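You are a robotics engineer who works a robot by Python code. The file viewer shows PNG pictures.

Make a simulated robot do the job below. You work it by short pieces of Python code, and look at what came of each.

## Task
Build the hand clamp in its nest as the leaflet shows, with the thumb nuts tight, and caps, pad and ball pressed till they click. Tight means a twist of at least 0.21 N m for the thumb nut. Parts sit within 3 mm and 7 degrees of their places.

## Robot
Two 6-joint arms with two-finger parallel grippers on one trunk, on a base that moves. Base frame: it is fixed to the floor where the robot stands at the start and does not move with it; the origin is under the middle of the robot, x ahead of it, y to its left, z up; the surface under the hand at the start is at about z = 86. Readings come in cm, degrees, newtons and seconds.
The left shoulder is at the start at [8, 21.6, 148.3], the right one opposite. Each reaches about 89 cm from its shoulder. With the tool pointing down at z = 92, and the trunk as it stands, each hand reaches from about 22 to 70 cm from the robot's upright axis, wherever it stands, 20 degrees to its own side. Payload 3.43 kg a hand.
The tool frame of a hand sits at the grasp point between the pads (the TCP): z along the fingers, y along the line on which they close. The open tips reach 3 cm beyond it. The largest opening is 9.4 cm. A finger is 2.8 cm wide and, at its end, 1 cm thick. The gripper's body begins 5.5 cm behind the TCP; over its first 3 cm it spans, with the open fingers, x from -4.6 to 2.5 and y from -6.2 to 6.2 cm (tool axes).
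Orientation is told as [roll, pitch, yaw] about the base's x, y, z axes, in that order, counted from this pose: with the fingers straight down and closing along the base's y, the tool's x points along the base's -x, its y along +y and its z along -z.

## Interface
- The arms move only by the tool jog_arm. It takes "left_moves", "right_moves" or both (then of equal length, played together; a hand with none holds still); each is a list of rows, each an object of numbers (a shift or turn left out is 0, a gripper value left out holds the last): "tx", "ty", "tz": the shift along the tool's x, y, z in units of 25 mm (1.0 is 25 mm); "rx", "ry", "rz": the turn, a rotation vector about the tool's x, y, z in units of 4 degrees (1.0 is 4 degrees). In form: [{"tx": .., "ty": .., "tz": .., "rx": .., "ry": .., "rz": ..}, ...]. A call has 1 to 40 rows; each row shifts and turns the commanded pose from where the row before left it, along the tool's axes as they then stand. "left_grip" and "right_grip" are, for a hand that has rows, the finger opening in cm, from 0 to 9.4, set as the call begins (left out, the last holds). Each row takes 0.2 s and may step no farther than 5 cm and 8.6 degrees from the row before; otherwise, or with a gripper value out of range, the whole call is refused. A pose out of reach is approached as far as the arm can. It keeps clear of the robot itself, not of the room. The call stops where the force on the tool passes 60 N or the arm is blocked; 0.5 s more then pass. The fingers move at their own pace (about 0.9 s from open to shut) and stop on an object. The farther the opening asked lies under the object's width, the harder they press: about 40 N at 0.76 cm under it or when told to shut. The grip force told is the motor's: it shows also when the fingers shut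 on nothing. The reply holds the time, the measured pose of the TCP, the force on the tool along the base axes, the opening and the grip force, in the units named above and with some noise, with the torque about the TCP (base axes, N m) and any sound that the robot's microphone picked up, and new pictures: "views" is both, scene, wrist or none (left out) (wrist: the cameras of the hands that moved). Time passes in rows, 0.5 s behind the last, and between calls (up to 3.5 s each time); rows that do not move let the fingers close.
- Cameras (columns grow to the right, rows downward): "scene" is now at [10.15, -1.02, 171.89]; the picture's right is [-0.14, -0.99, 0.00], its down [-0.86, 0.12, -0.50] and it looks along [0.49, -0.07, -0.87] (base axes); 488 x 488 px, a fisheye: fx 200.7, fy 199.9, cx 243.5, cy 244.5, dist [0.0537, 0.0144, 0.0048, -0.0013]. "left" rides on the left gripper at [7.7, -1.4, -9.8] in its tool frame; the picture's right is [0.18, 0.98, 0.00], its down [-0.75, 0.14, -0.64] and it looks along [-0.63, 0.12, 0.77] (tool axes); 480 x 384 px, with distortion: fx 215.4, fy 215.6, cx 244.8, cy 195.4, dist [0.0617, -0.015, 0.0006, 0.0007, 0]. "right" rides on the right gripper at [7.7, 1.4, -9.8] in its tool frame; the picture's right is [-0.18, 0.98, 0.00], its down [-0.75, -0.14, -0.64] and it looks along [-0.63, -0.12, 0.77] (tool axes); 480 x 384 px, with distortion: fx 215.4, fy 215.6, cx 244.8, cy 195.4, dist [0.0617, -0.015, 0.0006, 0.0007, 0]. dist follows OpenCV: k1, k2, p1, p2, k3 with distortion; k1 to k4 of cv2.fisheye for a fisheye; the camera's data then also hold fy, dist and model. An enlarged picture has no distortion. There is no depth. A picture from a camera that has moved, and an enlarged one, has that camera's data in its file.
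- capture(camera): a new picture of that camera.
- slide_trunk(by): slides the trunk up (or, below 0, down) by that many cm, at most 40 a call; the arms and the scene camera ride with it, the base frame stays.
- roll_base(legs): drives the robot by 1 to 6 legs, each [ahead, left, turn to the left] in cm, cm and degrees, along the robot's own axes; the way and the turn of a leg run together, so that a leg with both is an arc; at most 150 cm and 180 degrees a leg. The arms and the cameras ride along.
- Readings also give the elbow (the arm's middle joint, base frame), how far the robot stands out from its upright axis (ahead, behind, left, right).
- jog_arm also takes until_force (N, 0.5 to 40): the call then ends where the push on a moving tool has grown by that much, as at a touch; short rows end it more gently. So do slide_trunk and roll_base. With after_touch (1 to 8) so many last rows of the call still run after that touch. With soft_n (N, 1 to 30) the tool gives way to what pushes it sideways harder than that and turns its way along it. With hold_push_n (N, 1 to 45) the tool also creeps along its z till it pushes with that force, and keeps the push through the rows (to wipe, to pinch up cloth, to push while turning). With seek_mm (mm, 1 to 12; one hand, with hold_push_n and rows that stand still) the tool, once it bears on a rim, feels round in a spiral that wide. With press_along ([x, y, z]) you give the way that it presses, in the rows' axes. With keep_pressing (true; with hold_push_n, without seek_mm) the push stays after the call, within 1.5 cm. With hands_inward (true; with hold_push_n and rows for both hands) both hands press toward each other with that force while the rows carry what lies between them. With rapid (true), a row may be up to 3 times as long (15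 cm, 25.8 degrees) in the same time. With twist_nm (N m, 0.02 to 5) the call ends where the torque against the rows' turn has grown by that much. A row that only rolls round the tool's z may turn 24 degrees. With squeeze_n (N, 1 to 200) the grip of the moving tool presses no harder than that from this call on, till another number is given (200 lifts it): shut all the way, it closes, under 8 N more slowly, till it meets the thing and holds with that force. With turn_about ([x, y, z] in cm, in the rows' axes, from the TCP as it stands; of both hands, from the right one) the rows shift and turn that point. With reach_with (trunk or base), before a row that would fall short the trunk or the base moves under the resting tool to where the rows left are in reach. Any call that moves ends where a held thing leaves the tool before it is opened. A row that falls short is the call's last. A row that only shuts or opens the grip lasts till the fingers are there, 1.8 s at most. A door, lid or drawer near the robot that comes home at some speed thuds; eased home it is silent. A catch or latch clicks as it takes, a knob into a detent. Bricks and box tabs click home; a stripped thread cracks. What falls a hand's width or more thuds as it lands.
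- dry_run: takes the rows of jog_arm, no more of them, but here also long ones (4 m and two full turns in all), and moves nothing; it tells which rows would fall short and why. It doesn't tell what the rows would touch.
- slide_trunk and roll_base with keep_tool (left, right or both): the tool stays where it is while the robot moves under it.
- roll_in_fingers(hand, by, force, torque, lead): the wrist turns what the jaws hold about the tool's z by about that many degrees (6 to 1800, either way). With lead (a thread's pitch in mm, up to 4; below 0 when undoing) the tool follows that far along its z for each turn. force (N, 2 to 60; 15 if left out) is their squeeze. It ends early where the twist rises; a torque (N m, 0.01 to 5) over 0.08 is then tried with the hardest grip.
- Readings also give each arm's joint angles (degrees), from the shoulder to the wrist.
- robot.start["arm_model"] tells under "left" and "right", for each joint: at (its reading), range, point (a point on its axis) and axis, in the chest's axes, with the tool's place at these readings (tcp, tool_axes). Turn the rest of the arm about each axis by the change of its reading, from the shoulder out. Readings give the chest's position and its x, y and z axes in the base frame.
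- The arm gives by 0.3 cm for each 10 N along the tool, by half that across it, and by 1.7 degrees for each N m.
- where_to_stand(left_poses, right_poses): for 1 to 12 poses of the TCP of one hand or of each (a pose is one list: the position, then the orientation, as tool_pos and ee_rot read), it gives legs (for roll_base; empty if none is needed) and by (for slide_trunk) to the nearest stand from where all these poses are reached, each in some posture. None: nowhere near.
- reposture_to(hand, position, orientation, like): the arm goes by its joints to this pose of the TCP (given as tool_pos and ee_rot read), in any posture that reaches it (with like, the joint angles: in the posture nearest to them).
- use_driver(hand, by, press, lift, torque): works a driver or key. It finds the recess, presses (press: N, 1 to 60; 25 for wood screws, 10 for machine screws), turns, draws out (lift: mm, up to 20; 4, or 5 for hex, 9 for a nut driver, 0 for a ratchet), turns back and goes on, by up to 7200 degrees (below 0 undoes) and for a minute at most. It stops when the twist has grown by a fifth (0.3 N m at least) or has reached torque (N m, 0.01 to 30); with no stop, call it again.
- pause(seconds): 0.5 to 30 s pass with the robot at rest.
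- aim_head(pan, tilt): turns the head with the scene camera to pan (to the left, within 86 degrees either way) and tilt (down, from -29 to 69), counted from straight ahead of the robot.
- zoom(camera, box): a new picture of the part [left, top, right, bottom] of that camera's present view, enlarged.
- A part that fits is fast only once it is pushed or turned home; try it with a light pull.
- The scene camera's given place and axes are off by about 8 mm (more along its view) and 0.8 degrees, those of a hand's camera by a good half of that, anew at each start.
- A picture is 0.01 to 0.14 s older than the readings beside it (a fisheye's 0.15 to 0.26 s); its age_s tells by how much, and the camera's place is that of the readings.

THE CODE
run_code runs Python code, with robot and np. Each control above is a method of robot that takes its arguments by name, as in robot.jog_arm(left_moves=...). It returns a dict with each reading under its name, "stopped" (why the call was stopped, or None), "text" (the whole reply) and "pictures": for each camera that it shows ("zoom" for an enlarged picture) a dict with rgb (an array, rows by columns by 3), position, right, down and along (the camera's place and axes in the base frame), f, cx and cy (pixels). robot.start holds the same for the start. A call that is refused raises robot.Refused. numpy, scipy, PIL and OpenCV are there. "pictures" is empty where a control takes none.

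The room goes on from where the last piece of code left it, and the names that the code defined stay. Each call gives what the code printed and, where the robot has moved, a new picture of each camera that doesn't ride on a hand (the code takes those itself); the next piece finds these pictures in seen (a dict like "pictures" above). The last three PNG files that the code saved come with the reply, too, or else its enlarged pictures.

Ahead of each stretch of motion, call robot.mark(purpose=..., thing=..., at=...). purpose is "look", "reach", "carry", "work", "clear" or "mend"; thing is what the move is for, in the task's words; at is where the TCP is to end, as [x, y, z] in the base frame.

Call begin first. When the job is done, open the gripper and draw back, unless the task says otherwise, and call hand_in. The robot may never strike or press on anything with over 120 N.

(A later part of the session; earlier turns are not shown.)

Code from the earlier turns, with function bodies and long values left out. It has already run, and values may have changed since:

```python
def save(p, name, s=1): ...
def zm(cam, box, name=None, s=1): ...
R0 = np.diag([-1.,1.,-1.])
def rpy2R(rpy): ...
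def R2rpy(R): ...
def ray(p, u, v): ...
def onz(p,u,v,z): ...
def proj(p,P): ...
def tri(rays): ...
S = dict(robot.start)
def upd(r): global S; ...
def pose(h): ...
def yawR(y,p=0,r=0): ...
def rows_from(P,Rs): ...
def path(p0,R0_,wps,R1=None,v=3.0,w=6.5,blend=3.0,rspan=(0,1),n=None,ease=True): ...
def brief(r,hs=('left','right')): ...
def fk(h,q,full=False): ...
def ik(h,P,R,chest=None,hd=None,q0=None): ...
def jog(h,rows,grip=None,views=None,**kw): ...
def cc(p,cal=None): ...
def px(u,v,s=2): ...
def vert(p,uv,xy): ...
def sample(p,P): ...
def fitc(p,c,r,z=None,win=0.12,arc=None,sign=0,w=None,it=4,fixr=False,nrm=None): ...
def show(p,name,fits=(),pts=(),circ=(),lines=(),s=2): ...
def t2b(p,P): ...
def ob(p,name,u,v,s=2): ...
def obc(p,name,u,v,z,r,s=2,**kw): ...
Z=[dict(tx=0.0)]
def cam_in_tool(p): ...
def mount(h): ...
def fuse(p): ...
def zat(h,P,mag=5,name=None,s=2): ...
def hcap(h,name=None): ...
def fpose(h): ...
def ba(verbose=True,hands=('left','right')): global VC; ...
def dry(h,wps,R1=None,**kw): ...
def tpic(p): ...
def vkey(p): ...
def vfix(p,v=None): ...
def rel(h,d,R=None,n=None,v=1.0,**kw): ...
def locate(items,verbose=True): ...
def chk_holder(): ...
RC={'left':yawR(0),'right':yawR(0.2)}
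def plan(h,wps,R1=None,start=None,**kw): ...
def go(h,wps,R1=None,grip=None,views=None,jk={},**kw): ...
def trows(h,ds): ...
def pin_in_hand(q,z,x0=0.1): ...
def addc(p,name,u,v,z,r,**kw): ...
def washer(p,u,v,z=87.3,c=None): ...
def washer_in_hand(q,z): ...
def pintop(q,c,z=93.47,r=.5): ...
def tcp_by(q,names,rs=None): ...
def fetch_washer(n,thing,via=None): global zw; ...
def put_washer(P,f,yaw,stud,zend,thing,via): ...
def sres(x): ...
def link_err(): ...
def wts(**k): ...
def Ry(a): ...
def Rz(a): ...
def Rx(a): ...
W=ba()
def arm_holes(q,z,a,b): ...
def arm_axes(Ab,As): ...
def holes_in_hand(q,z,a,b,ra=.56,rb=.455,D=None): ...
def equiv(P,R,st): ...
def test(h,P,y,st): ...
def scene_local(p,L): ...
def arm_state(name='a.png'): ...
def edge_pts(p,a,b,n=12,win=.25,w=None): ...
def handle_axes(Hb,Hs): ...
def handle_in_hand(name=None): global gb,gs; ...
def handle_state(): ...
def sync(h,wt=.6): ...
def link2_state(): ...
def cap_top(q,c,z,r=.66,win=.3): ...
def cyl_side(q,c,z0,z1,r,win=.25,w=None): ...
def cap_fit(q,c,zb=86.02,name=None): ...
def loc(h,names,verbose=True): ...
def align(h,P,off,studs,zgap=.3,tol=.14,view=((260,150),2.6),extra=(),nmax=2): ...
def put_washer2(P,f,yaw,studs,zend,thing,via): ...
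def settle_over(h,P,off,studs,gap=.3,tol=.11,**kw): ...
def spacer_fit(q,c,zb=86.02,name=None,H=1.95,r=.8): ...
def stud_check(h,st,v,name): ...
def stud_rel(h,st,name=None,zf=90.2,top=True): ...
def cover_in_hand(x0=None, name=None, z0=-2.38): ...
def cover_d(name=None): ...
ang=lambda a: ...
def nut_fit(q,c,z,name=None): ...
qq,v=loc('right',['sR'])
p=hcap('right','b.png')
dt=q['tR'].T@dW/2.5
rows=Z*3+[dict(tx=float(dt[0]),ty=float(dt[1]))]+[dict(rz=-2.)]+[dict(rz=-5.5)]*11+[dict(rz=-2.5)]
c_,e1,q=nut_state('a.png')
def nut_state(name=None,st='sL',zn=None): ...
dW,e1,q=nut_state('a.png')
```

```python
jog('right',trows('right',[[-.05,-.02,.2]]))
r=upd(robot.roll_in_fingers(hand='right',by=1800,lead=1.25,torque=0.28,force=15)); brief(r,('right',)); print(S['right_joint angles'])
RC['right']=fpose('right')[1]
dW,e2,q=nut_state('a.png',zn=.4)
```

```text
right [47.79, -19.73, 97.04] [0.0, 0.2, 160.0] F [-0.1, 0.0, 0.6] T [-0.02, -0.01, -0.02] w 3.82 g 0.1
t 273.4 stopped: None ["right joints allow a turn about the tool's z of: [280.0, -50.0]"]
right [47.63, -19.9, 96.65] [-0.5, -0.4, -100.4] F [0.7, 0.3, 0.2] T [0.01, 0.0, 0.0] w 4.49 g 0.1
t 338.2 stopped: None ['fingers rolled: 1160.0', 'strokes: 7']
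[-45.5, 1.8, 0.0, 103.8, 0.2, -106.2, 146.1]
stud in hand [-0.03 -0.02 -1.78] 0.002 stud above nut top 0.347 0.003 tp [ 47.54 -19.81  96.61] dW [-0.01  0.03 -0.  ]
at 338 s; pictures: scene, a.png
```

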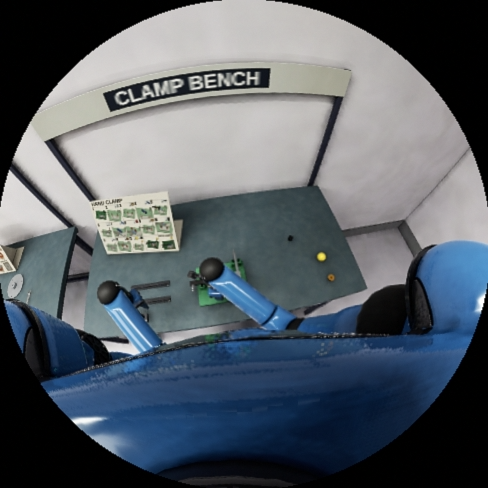

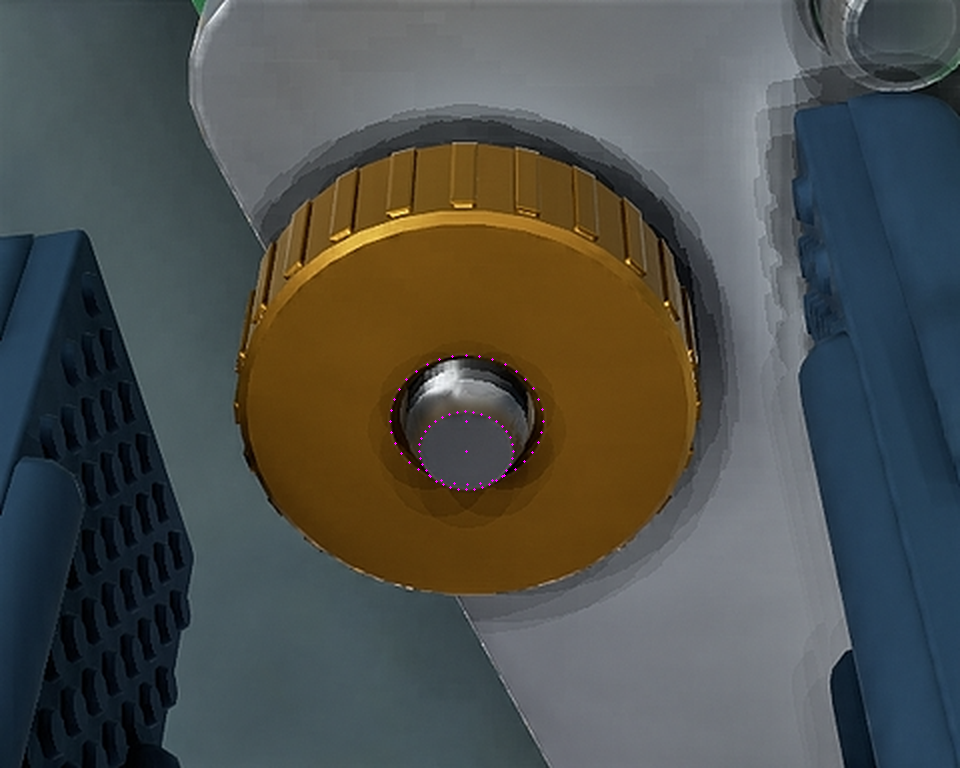

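```python
print(r['text']); print([k for k in r.keys()])
zat('scene',[49,-20,93],12,'a.png'); zat('left',(240,190),1.0,'b.png') if False else None
```

```text
time_s: 338.2
left_tool_pos: [42.88, 11.91, 99.33]
left_ee_rot: [0.0, -0.3, 34.8]
left_contact_force: [-0.4, 0.0, 0.8]
left_mean force: [0.04, -0.02, 0.06]
left_torque: [0.04, -0.02, 0.02]
left_width: 3.23
left_gripper_force: 0.0
left_joint angles: [35.2, -15.1, 0.0, 125.4, 0.1, -109.9, -0.5]
left_elbow: [17.59, -6.0, 112.22]
right_tool_pos: [47.63, -19.9, 96.65]
right_ee_rot: [-0.5, -0.4, -100.4]
right_contact_force: [0.7, 0.3, 0.2]
right_mean force: [-0.58, 0.06, 0.2]
right_torque: [0.01, 0.0, 0.0]
right_width: 4.49
right_gripper_force: 0.1
right_joint angles: [-45.5, 1.8, 0.0, 103.8, 0.2, -106.2, 146.1]
right_elbow: [25.7, -42.39, 111.99]
trunk travel left (down, up): [-81.4, 2.6]
robot x, y, heading: [14.23, -24.04, 0.1]
stands out: [39.0, 38.8, 41.5, 35.0]
chest position: [14.44, -24.22, 148.19]
chest axes: [[1.0, 0.003, -0.0001], [-0.003, 1.0, -0.0001], [0.0001, 0.0001, 1.0]]
head pan, tilt: [-8.1, 60.1]
fingers rolled: 1160.0
strokes: 7
['stopped', 'text', 'time_s', 'left_tool_pos', 'left_ee_rot', 'left_contact_force', 'left_mean force', 'left_torque', 'left_width', 'left_gripper_force', 'left_joint angles', 'left_elbow', 'right_tool_pos', 'right_ee_rot', 'right_contact_force', 'right_mean force', 'right_torque', 'right_width', 'right_gripper_force', 'right_joint angles', 'right_elbow', 'trunk travel left (down, up)', 'robot x, y, heading', 'stands out', 'chest position', 'chest axes', 'head pan, tilt', 'fingers rolled', 'strokes', 'pictures']
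at 338 s; pictures: a.png
```

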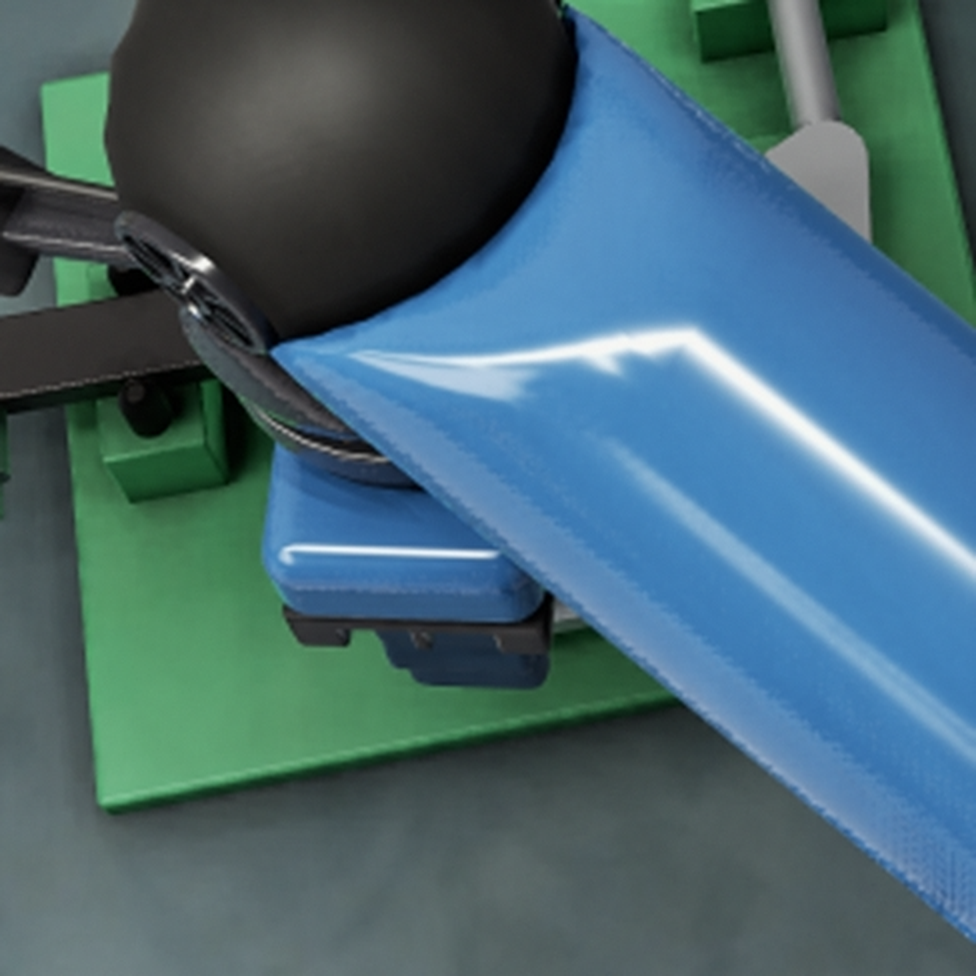

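```python
r=upd(robot.roll_in_fingers(hand='right',by=900,lead=1.25,torque=0.28,force=15)); brief(r,('right',)); print(S['right_joint angles'])
RC['right']=fpose('right')[1]
dW,e2,q=nut_state('a.png',zn=.45)
```

```text
right [47.62, -19.9, 96.48] [-0.2, 0.4, -44.2] F [-0.7, 0.3, 0.8] T [0.05, -0.01, 0.01] w 4.55 g 0.0
t 379.0 stopped: the twist at the wrist rose to the torque asked for ['fingers rolled: 301.0', 'strokes: 4', 'stopped: the twist at the wrist rose to the torque asked for']
[-45.5, 1.5, 0.0, 104.0, 0.2, -105.6, 89.9]
stud in hand [-0.05  0.02 -1.63] 0.002 stud above nut top 0.34 0.005 tp [ 47.53 -19.85  96.47] dW [-0.02  0.05  0.  ]
at 379 s; pictures: scene, a.png
```

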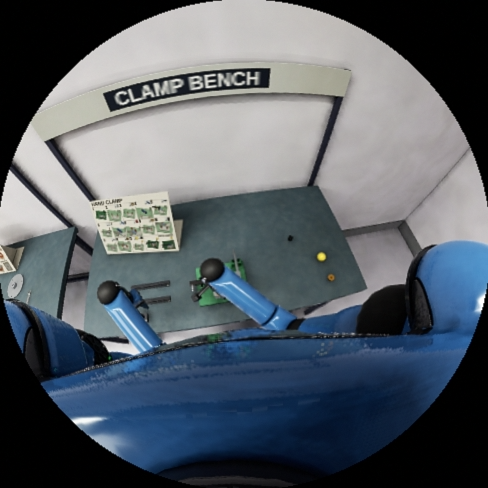

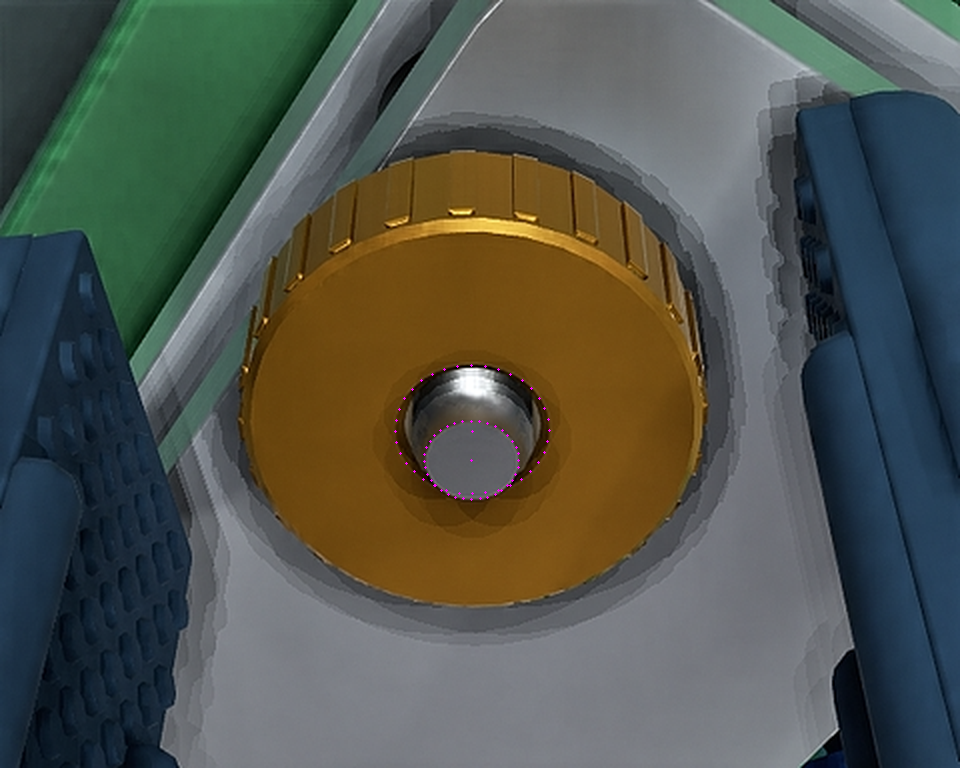

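```python
p=zat('scene',[48.5,-71,87.4],10); f,g=nut_fit(p,[48.3,-71.1],87.5); n2=g['c'][:2]+[-.03,.08]
sync('right'); pr=fpose('right')[0]
robot.mark(purpose='reach',thing='thumb nut',at=[float(n2[0]),float(n2[1]),89.7])
go('right',[pr+[0,0,3.4],np.r_[n2*.8+pr[:2]*.2,99.3],np.r_[n2,92.0]],yawR(35),start=pr,blend=1.2,v=3.4,rspan=(.08,.95))
q=zat('right',np.r_[n2,87.5],4); f,g=nut_fit(q,n2,87.5,'a.png'); print(q['tp'],S['right_joint angles'])
zat('scene',[54,-22,91],9,'b.png');
```

```text
nut [ 48.14 -70.97  87.5 ] 1.496 0.013 hole [ 48.14 -70.98  87.5 ] 0.456 0.01
right [48.24, -70.61, 92.28] [-0.3, -0.1, 34.8] F [0.4, -0.4, 0.8] T [0.0, 0.0, -0.02] w 4.55 g 0.1
t 384.0 stopped: None ["right joints allow a turn about the tool's z of: [250.0, -90.0]"]
nut [ 48.13 -71.    87.5 ] 1.48 0.008 hole [ 48.12 -70.97  87.5 ] 0.455 0.006
[ 48.13 -70.54  92.17] [44.1, 0.1, 0.0, 97.8, 0.0, -97.5, -78.8]
at 384 s; pictures: scene, a.png, b.png
```

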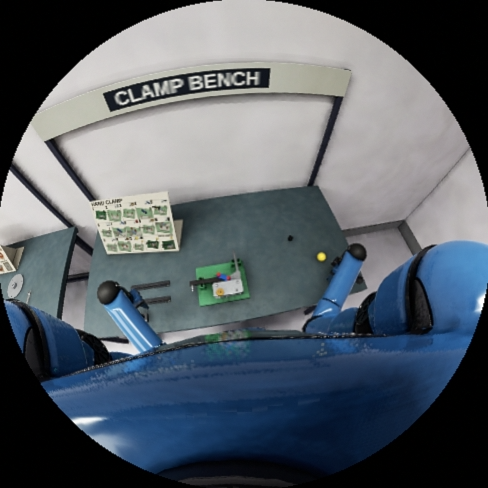

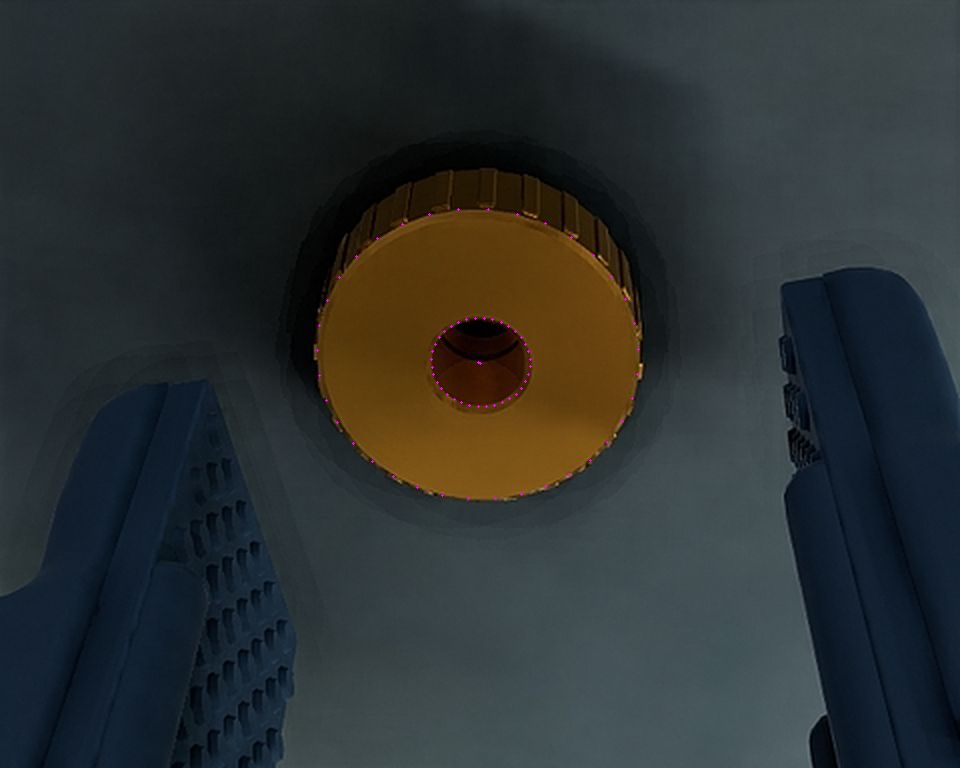

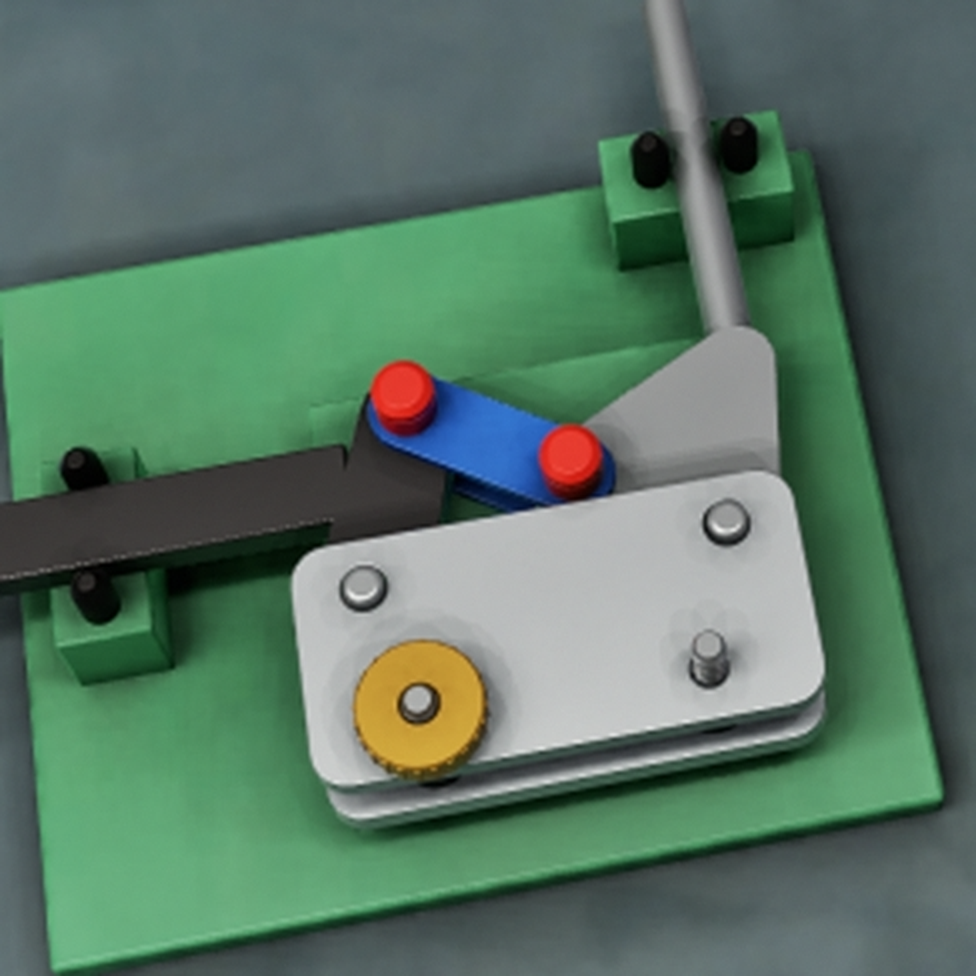

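```python
pr=q['tp']; tgt=np.array([48.16,-70.96,89.68])
r=go('right',[np.r_[tgt[:2],91.0],tgt],start=pr,n=4,blend=.5,jk=dict(until_force=8))
q=zat('right',(245,168),5); t=tpic(q); zt=87.5-q['tp'][2]
g=fitc(t,[0,0,zt],.5,win=.25,it=2); g=fitc(t,g['c'],.5,win=.05); f=fitc(t,g['c'],1.44,win=.04,fixr=True)
print(q['tp'],g['c'],g['r'],f['c']); show(t,'a.png',[f,g]);
```

```text
right [48.34, -71.15, 89.63] [-0.3, -0.1, 34.8] F [-0.5, -0.5, 0.4] T [0.02, -0.01, -0.01] w 4.55 g 0.1
t 385.6 stopped: None ["right joints allow a turn about the tool's z of: [250.0, -90.0]"]
[ 48.18 -71.16  89.58] [-0.02  0.11 -2.08] 0.4903570662192581 [-0.02  0.12 -2.08]
at 386 s; pictures: scene, a.png
```

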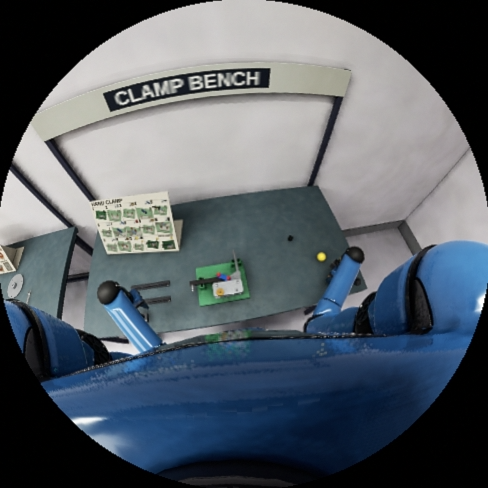

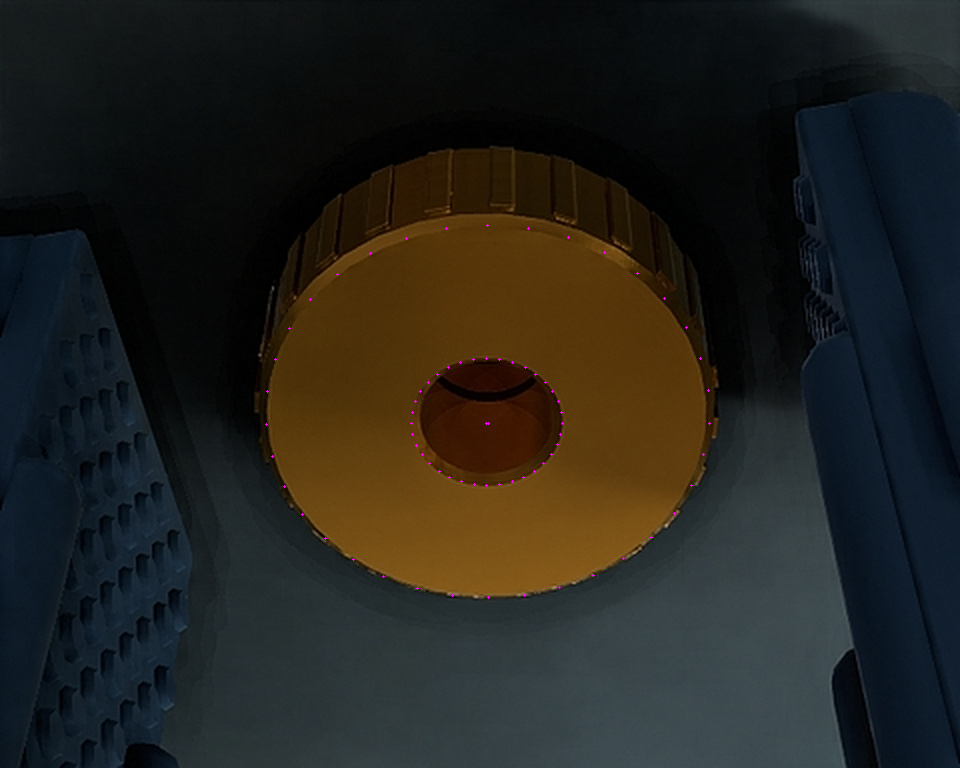

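```python
r=jog('right',Z,grip=0,squeeze_n=25)
q=zat('right',(245,168),5); t=tpic(q); zt=-2.13
g=fitc(t,[0,0,zt],.5,win=.25,it=2); g=fitc(t,g['c'],.5,win=.05); print(g['c'],g['r'],q['tp'])
sync('right'); pr=fpose('right')[0]
off=np.array([g['c'][0],0,-3.6]); R1=yawR(192)
tgt=W['sR']+[0,0,1.1]-R1@R0@off; print(tgt,ik('right',tgt,R1,q0=[-37,-4,0,116,0,-112,-150]))
robot.mark(purpose='carry',thing='thumb nut',at=list(map(float,tgt-[0,0,2.4])))
go('right',[pr+[0,0,6],[48,-48,99.55],tgt],R1,start=pr,v=3.2,w=8,blend=4,rspan=(.04,.99))
print(S['right_joint angles'])
qq,v=loc('right',['sL']); d=W['sR']-(qq['tp']+qq['tR']@R0@off); print('d',d)
show(hcap('right'),'b.png',circ=[(W['sL'],.3),(W['sR'],.3)])
q=vfix(zat('right',W['sR']-[0,0,1],4),v); show(q,'a.png',circ=[(W['sR'],.3),(np.r_[W['sR'][:2],93.0],.48)]);
```

```text
right [48.37, -71.16, 89.67] [-0.3, -0.1, 34.8] F [-1.1, -0.2, 1.0] T [-0.05, 0.03, 0.01] w 2.81 g 22.3
t 386.8 stopped: None ["right joints allow a turn about the tool's z of: [250.0, -90.0]"]
[-0.04  0.01 -2.13] 0.4926481999713454 [ 48.22 -71.17  89.62]
[ 47.87 -26.53  99.57] (array([ -37. ,   -4.3,    0. ,  115.9,    0. , -111.6, -154.9]), 0.0, 3.4)
right [47.61, -26.57, 99.7] [0.1, -0.1, -167.9] F [-0.3, 0.0, -0.5] T [0.04, -0.02, 0.0] w 2.81 g 22.1
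t 392.6 stopped: None ["right joints allow a turn about the tool's z of: [320.0, -10.0]"]
[-36.9, -4.4, 0.0, 116.1, 0.0, -111.9, -154.9]
   sL [-0.02 -0.11  0.  ] 0.01  used 1
d [ 0.29 -0.05 -1.17]
at 393 s; pictures: scene, b.png, a.png
```

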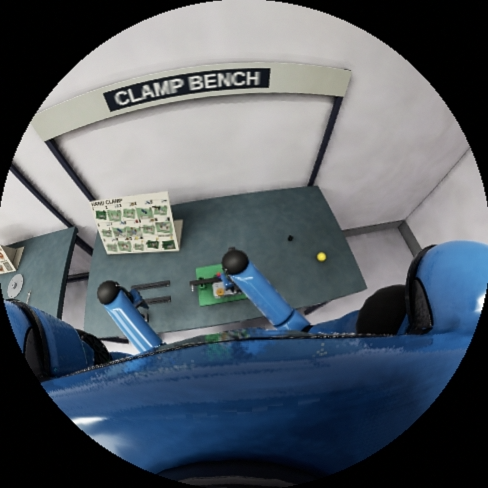

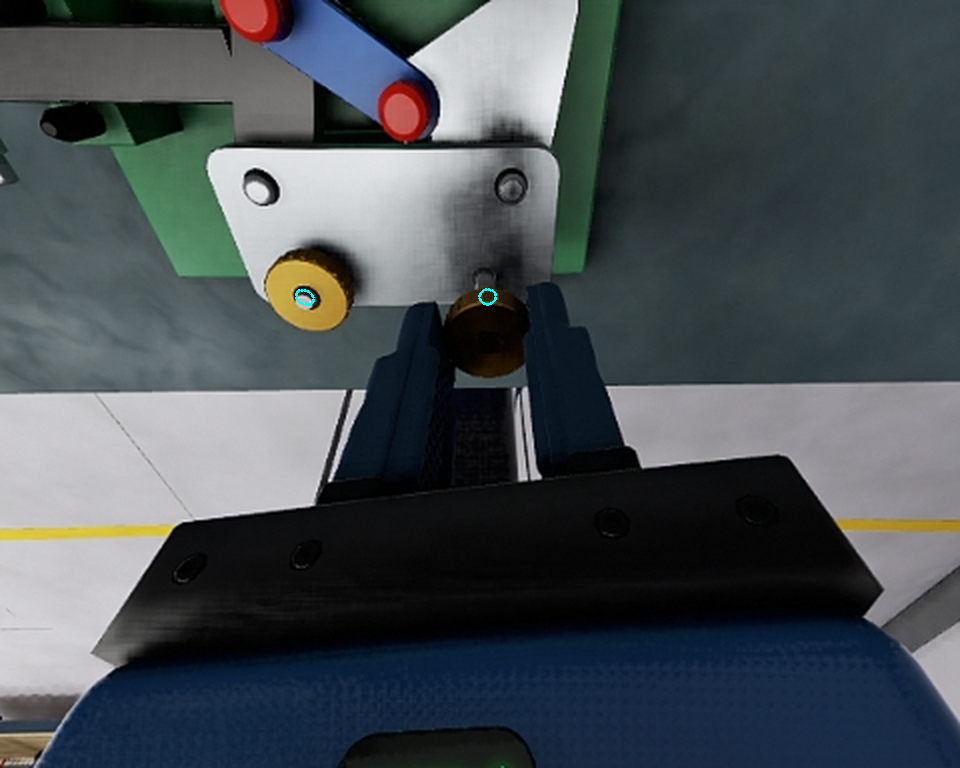

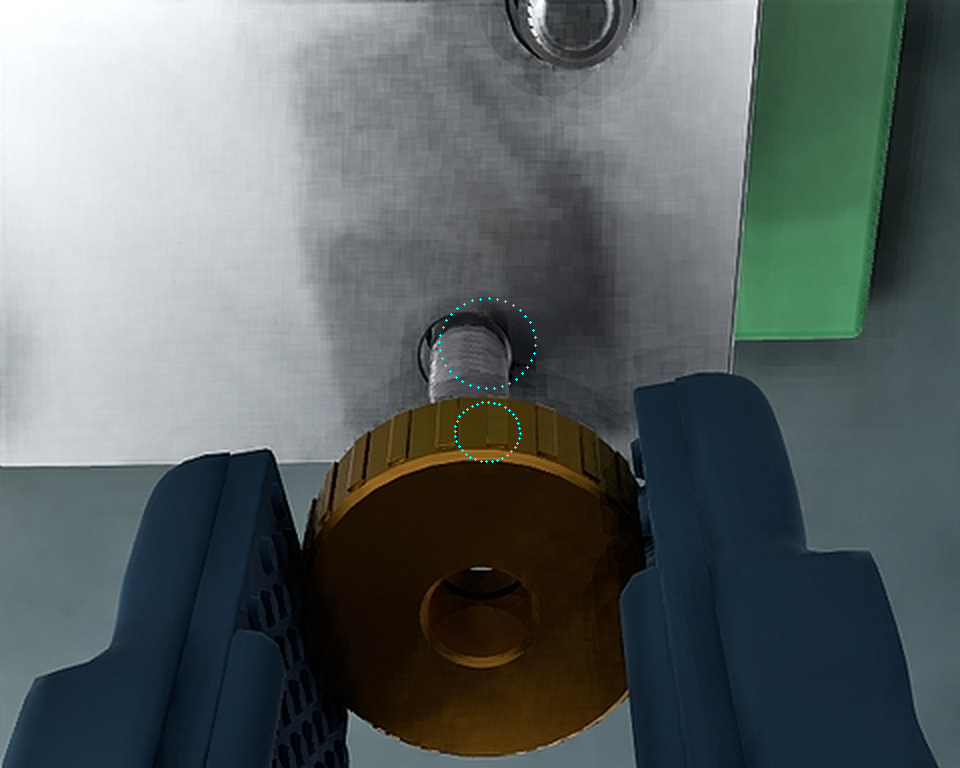

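```python
def nut2_d(name=None,hole=True):
    q=zat('right',W['sL'],4); f=fitc(q,np.r_[W['sL'][:2],94.49],.5,win=.0001,it=1,fixr=True); 
    f=fitc(q,np.r_[W['sL'][:2],94.49],1.46,win=.3,it=2,w=[1,0,-1],sign=-1,arc=(120,300),fixr=True); f=fitc(q,f['c'],1.46,win=.06,w=[1,0,-1],sign=-1,arc=(120,300),fixr=True)
    s=fitc(q,np.r_[f['c'][:2],W['sL'][2]],.3,win=.05,fixr=True)
    X=q['tp']+q['tR']@R0@off
    print('left nut',(f['c']-W['sL']).round(2),round(f['rms'],3),'stud',(s['c']-W['sL']).round(2),round(s['rms'],3),'d',(W['sR']+s['c']-W['sL']-X).round(2))
    if name: show(q,name,[f,s])
    d=W['sR']+s['c']-W['sL']-X
    if hole:
        q2=zat('right',W['sR']-[0,0,1.5],5); g=fitc(q2,np.r_[(W['sR']+s['c']-W['sL'])[:2],93.0],.484,win=.12,fixr=True,arc=(-75,95),sign=1); print('hole',(g['c']-W['sR']).round(2),round(g['rms'],3),'d',(g['c']-X).round(2)); show(q2,'b.png',[g])
    return d
d=nut2_d('a.png')
```

```text
left nut [-0.19  0.09 -0.34] 0.004 stud [-0.2   0.08  0.  ] 0.003 d [ 0.11  0.11 -1.16]
hole [-0.16  0.13 -1.87] 0.002 d [ 0.15  0.17 -3.03]
at 393 s; pictures: a.png, b.png
```

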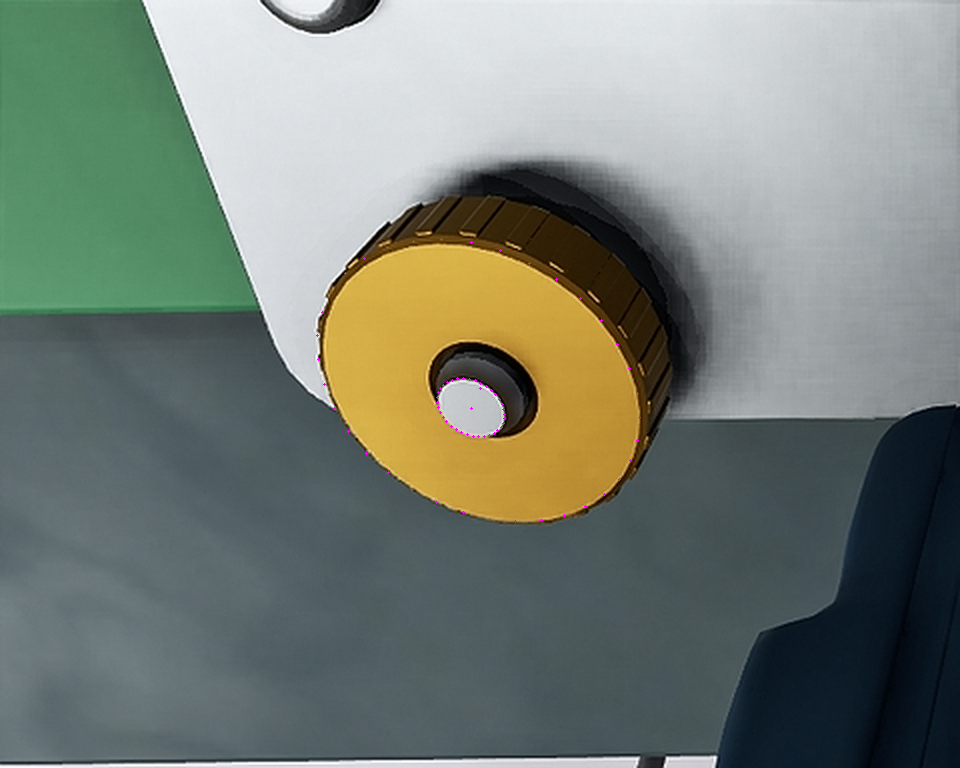

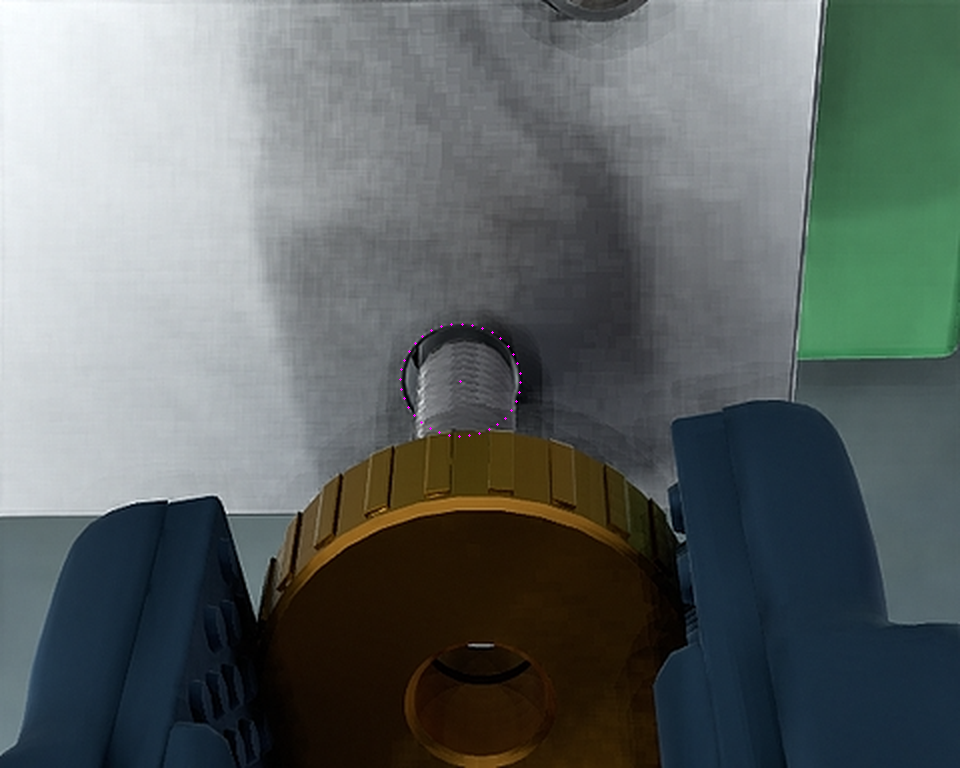

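```python
jog('right',trows('right',[[d[0]*.25,d[1]*.25,(d[2]+.3)/2]]*2))
d=nut2_d(hole=False)
if np.hypot(*d[:2])<.14:
    r=jog('right',trows('right',[[d[0]*.35,d[1]*.35,-.2]]+[[0,0,-.2]]*9),until_force=5)
    d=nut2_d(hole=False)
zat('right',(245,168),4,'a.png');
```

```text
right [47.69, -26.6, 98.7] [0.0, -0.1, -167.9] F [1.0, -0.1, -0.9] T [0.03, 0.0, 0.02] w 2.81 g 22.3
t 393.6 stopped: None ["right joints allow a turn about the tool's z of: [320.0, -10.0]"]
left nut [-0.07  0.08 -0.34] 0.008 stud [-0.09  0.06  0.  ] 0.003 d [ 0.19  0.05 -0.21]
at 394 s; pictures: scene, a.png
```

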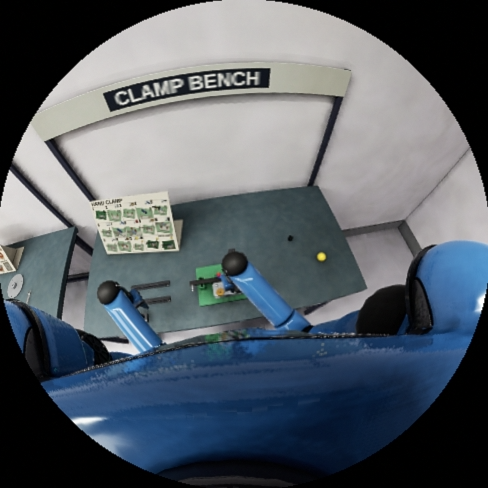

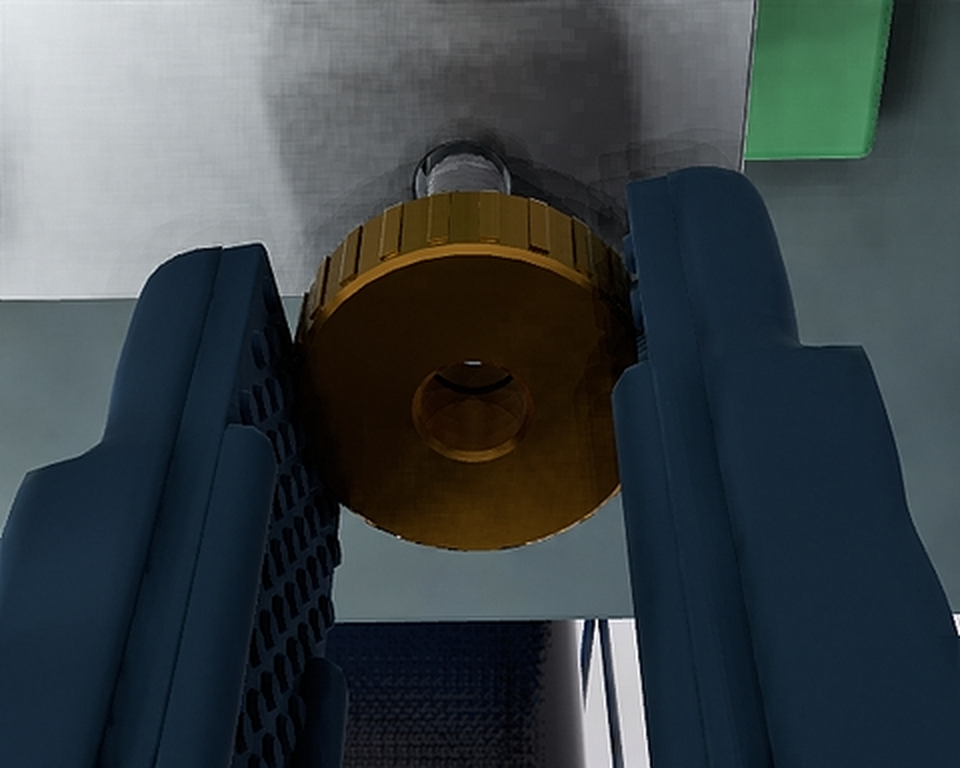

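```python
r=jog('right',trows('right',[[.12,.03,-.03],[0,0,-.12]]+[[0,0,-.2]]*8),until_force=5)
d=nut2_d(hole=False)
zat('right',(245,168),4,'a.png');
```

```text
right [48.11, -26.53, 97.34] [0.0, 0.0, -168.0] F [0.7, -0.5, 0.8] T [-0.01, 0.03, 0.02] w 2.74 g 23.5
t 396.4 stopped: stopped in row 10 (right hand): the force on the tool changed by as much as was asked; the commanded pose now lies on the row's line, as far along as the tool got ["right joints allow a turn about the tool's z of: [320.0, -10.0]", "stopped in row 10 (right hand): the force on the tool changed by as much as was asked; the commanded pose now lies on the row's line, as far along as the tool got"]
left nut [-0.07  0.06 -0.34] 0.008 stud [-0.09  0.05  0.  ] 0.003 d [-0.16 -0.01  1.19]
at 396 s; pictures: scene, a.png
```

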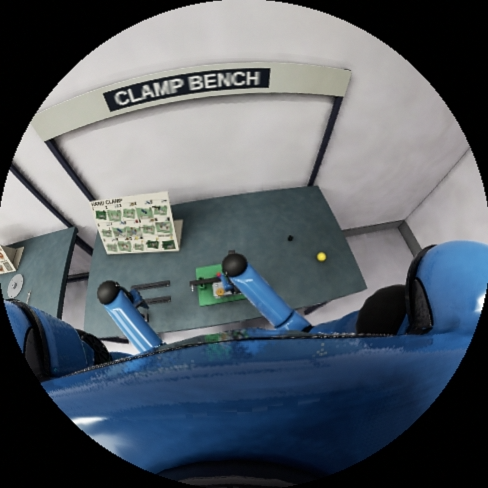

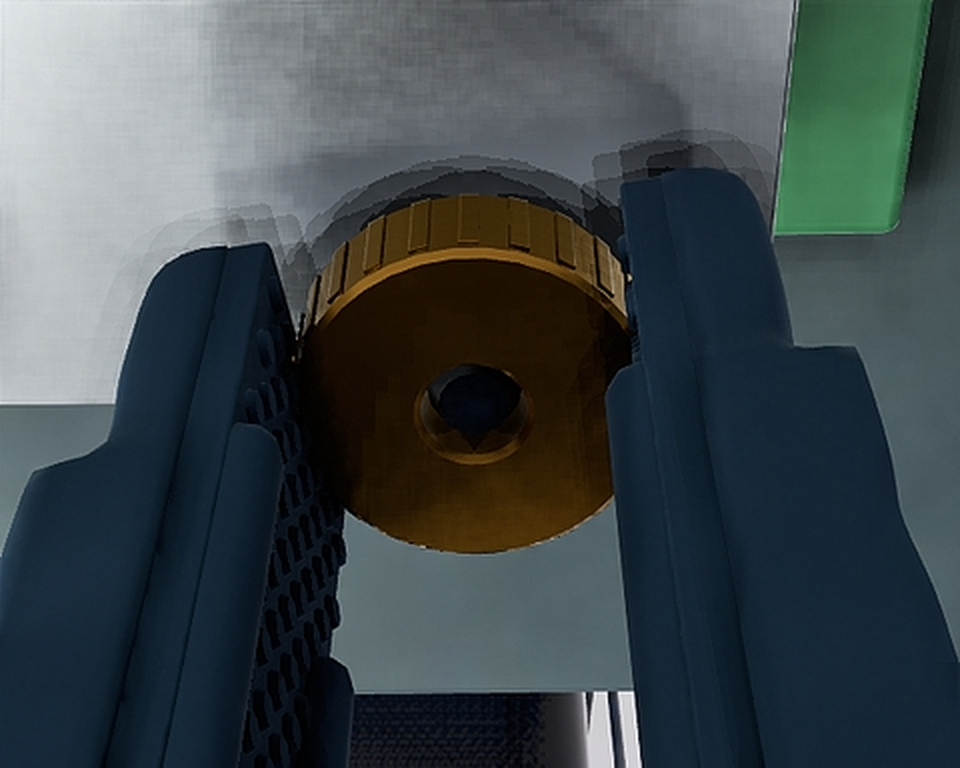

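```python
robot.mark(purpose='work',thing='thumb nut',at=[47.9,-26.5,96.7])
r=jog('right',[dict(rz=2.)]+[dict(rz=5.)]*14+[dict(rz=3.)],hold_push_n=4,turn_about=[-.05,0,0],twist_nm=.2)
RC['right']=fpose('right')[1]; print(S['right_joint angles'])
dW,e1,q=nut_state('a.png',st='sR')
```

```text
right [47.99, -26.61, 97.17] [-0.1, 0.2, -107.8] F [-0.5, 2.7, 3.8] T [0.04, 0.05, 0.03] w 2.74 g 23.5
t 400.3 stopped: None ["right joints allow a turn about the tool's z of: [20.0, -310.0]"]
[-36.8, -5.0, 0.0, 112.1, 0.2, -107.1, 144.8]
stud in hand [ 0.03  0.   -2.24] 0.005 stud above nut top -0.053 0.002 tp [ 47.91 -26.47  97.11] dW [-0.01 -0.03 -0.  ]
at 400 s; pictures: scene, a.png
```

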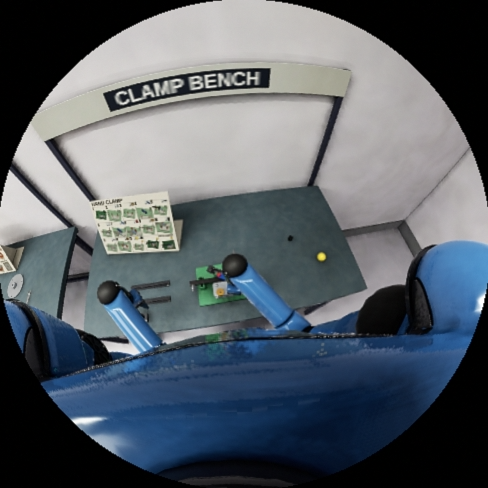

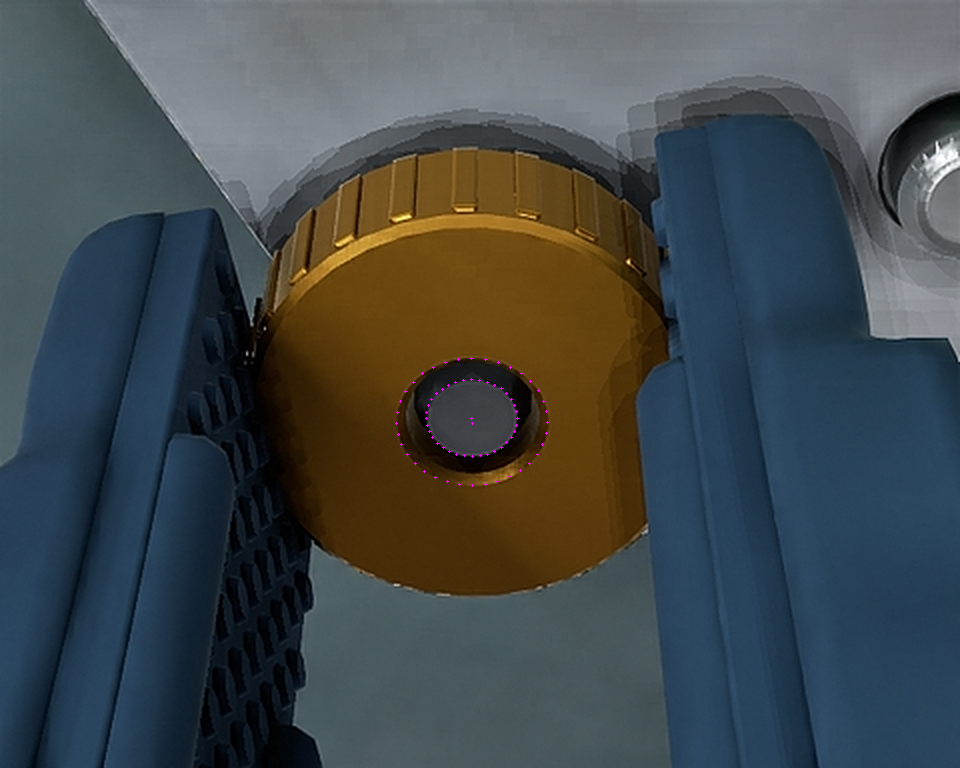

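```python
r=upd(robot.roll_in_fingers(hand='right',by=1800,lead=1.25,torque=0.28,force=15)); brief(r,('right',)); print(S['right_joint angles'])
RC['right']=fpose('right')[1]
dW,e2,q=nut_state('a.png',st='sR',zn=.33)
```

```text
right [47.94, -26.51, 96.63] [-0.4, -0.4, -108.6] F [0.2, -0.2, 0.3] T [-0.02, -0.03, 0.03] w 4.21 g 0.1
t 459.8 stopped: None ['fingers rolled: 900.0', 'strokes: 6']
[-36.7, -4.8, 0.0, 111.1, 0.2, -106.9, 145.6]
stud in hand [-0.14  0.01 -1.7 ] 0.009 stud above nut top 0.26 0.006 tp [ 47.85 -26.5   96.57] dW [ 0.05  0.13 -0.  ]
at 460 s; pictures: scene, a.png
```

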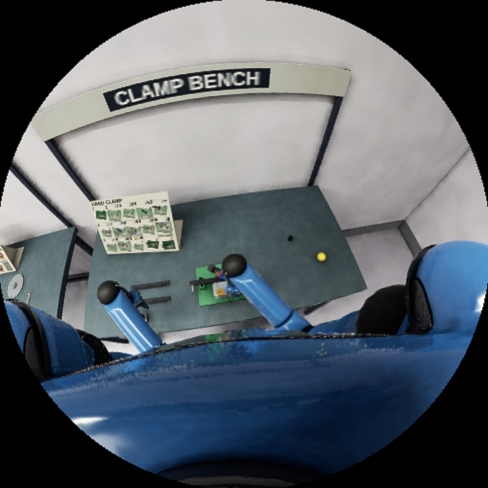

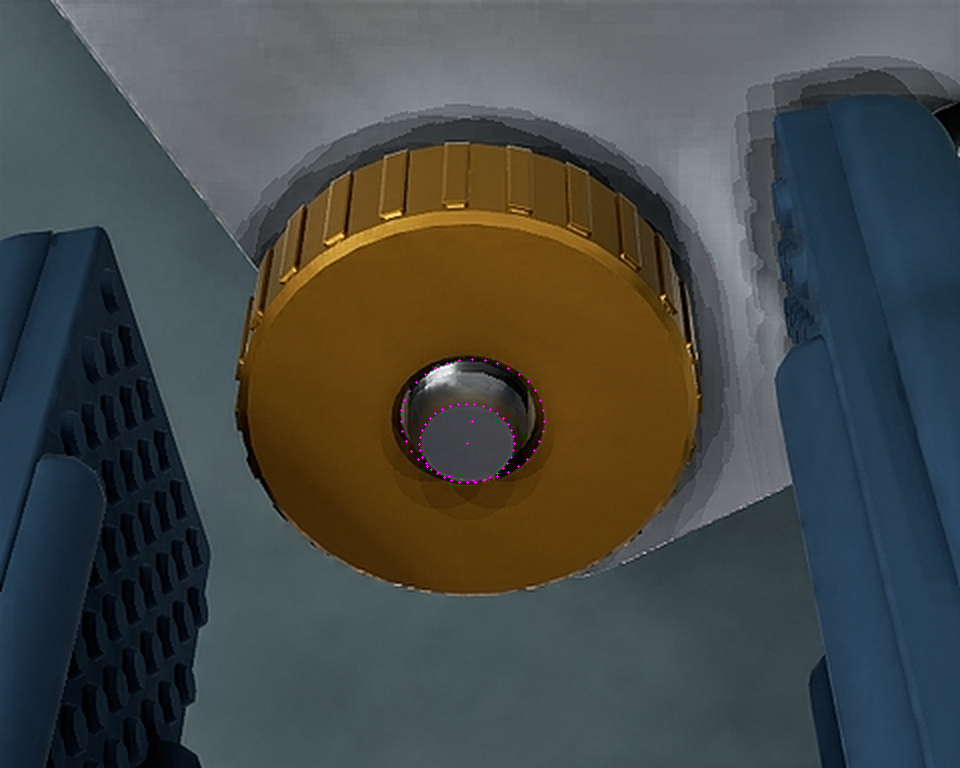

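```python
r=upd(robot.roll_in_fingers(hand='right',by=900,lead=1.25,torque=0.28,force=15)); brief(r,('right',)); print(S['right_joint angles'])
RC['right']=fpose('right')[1]
dW,e2,q=nut_state('a.png',st='sR',zn=.36)
hcap('right','b.png');
```

```text
right [47.95, -26.51, 96.44] [0.1, 0.3, 31.7] F [0.2, 0.0, -0.7] T [0.01, -0.02, 0.01] w 4.32 g 0.1
t 495.8 stopped: the twist at the wrist rose to the torque asked for ['fingers rolled: 273.0', 'strokes: 4', 'stopped: the twist at the wrist rose to the torque asked for']
[-36.8, -5.0, 0.0, 111.0, 0.1, -106.4, 5.3]
stud in hand [-0.07  0.01 -1.64] 0.006 stud above nut top 0.342 0.003 tp [ 47.88 -26.46  96.51] dW [-0.06 -0.03  0.  ]
at 496 s; pictures: scene, a.png, b.png
```

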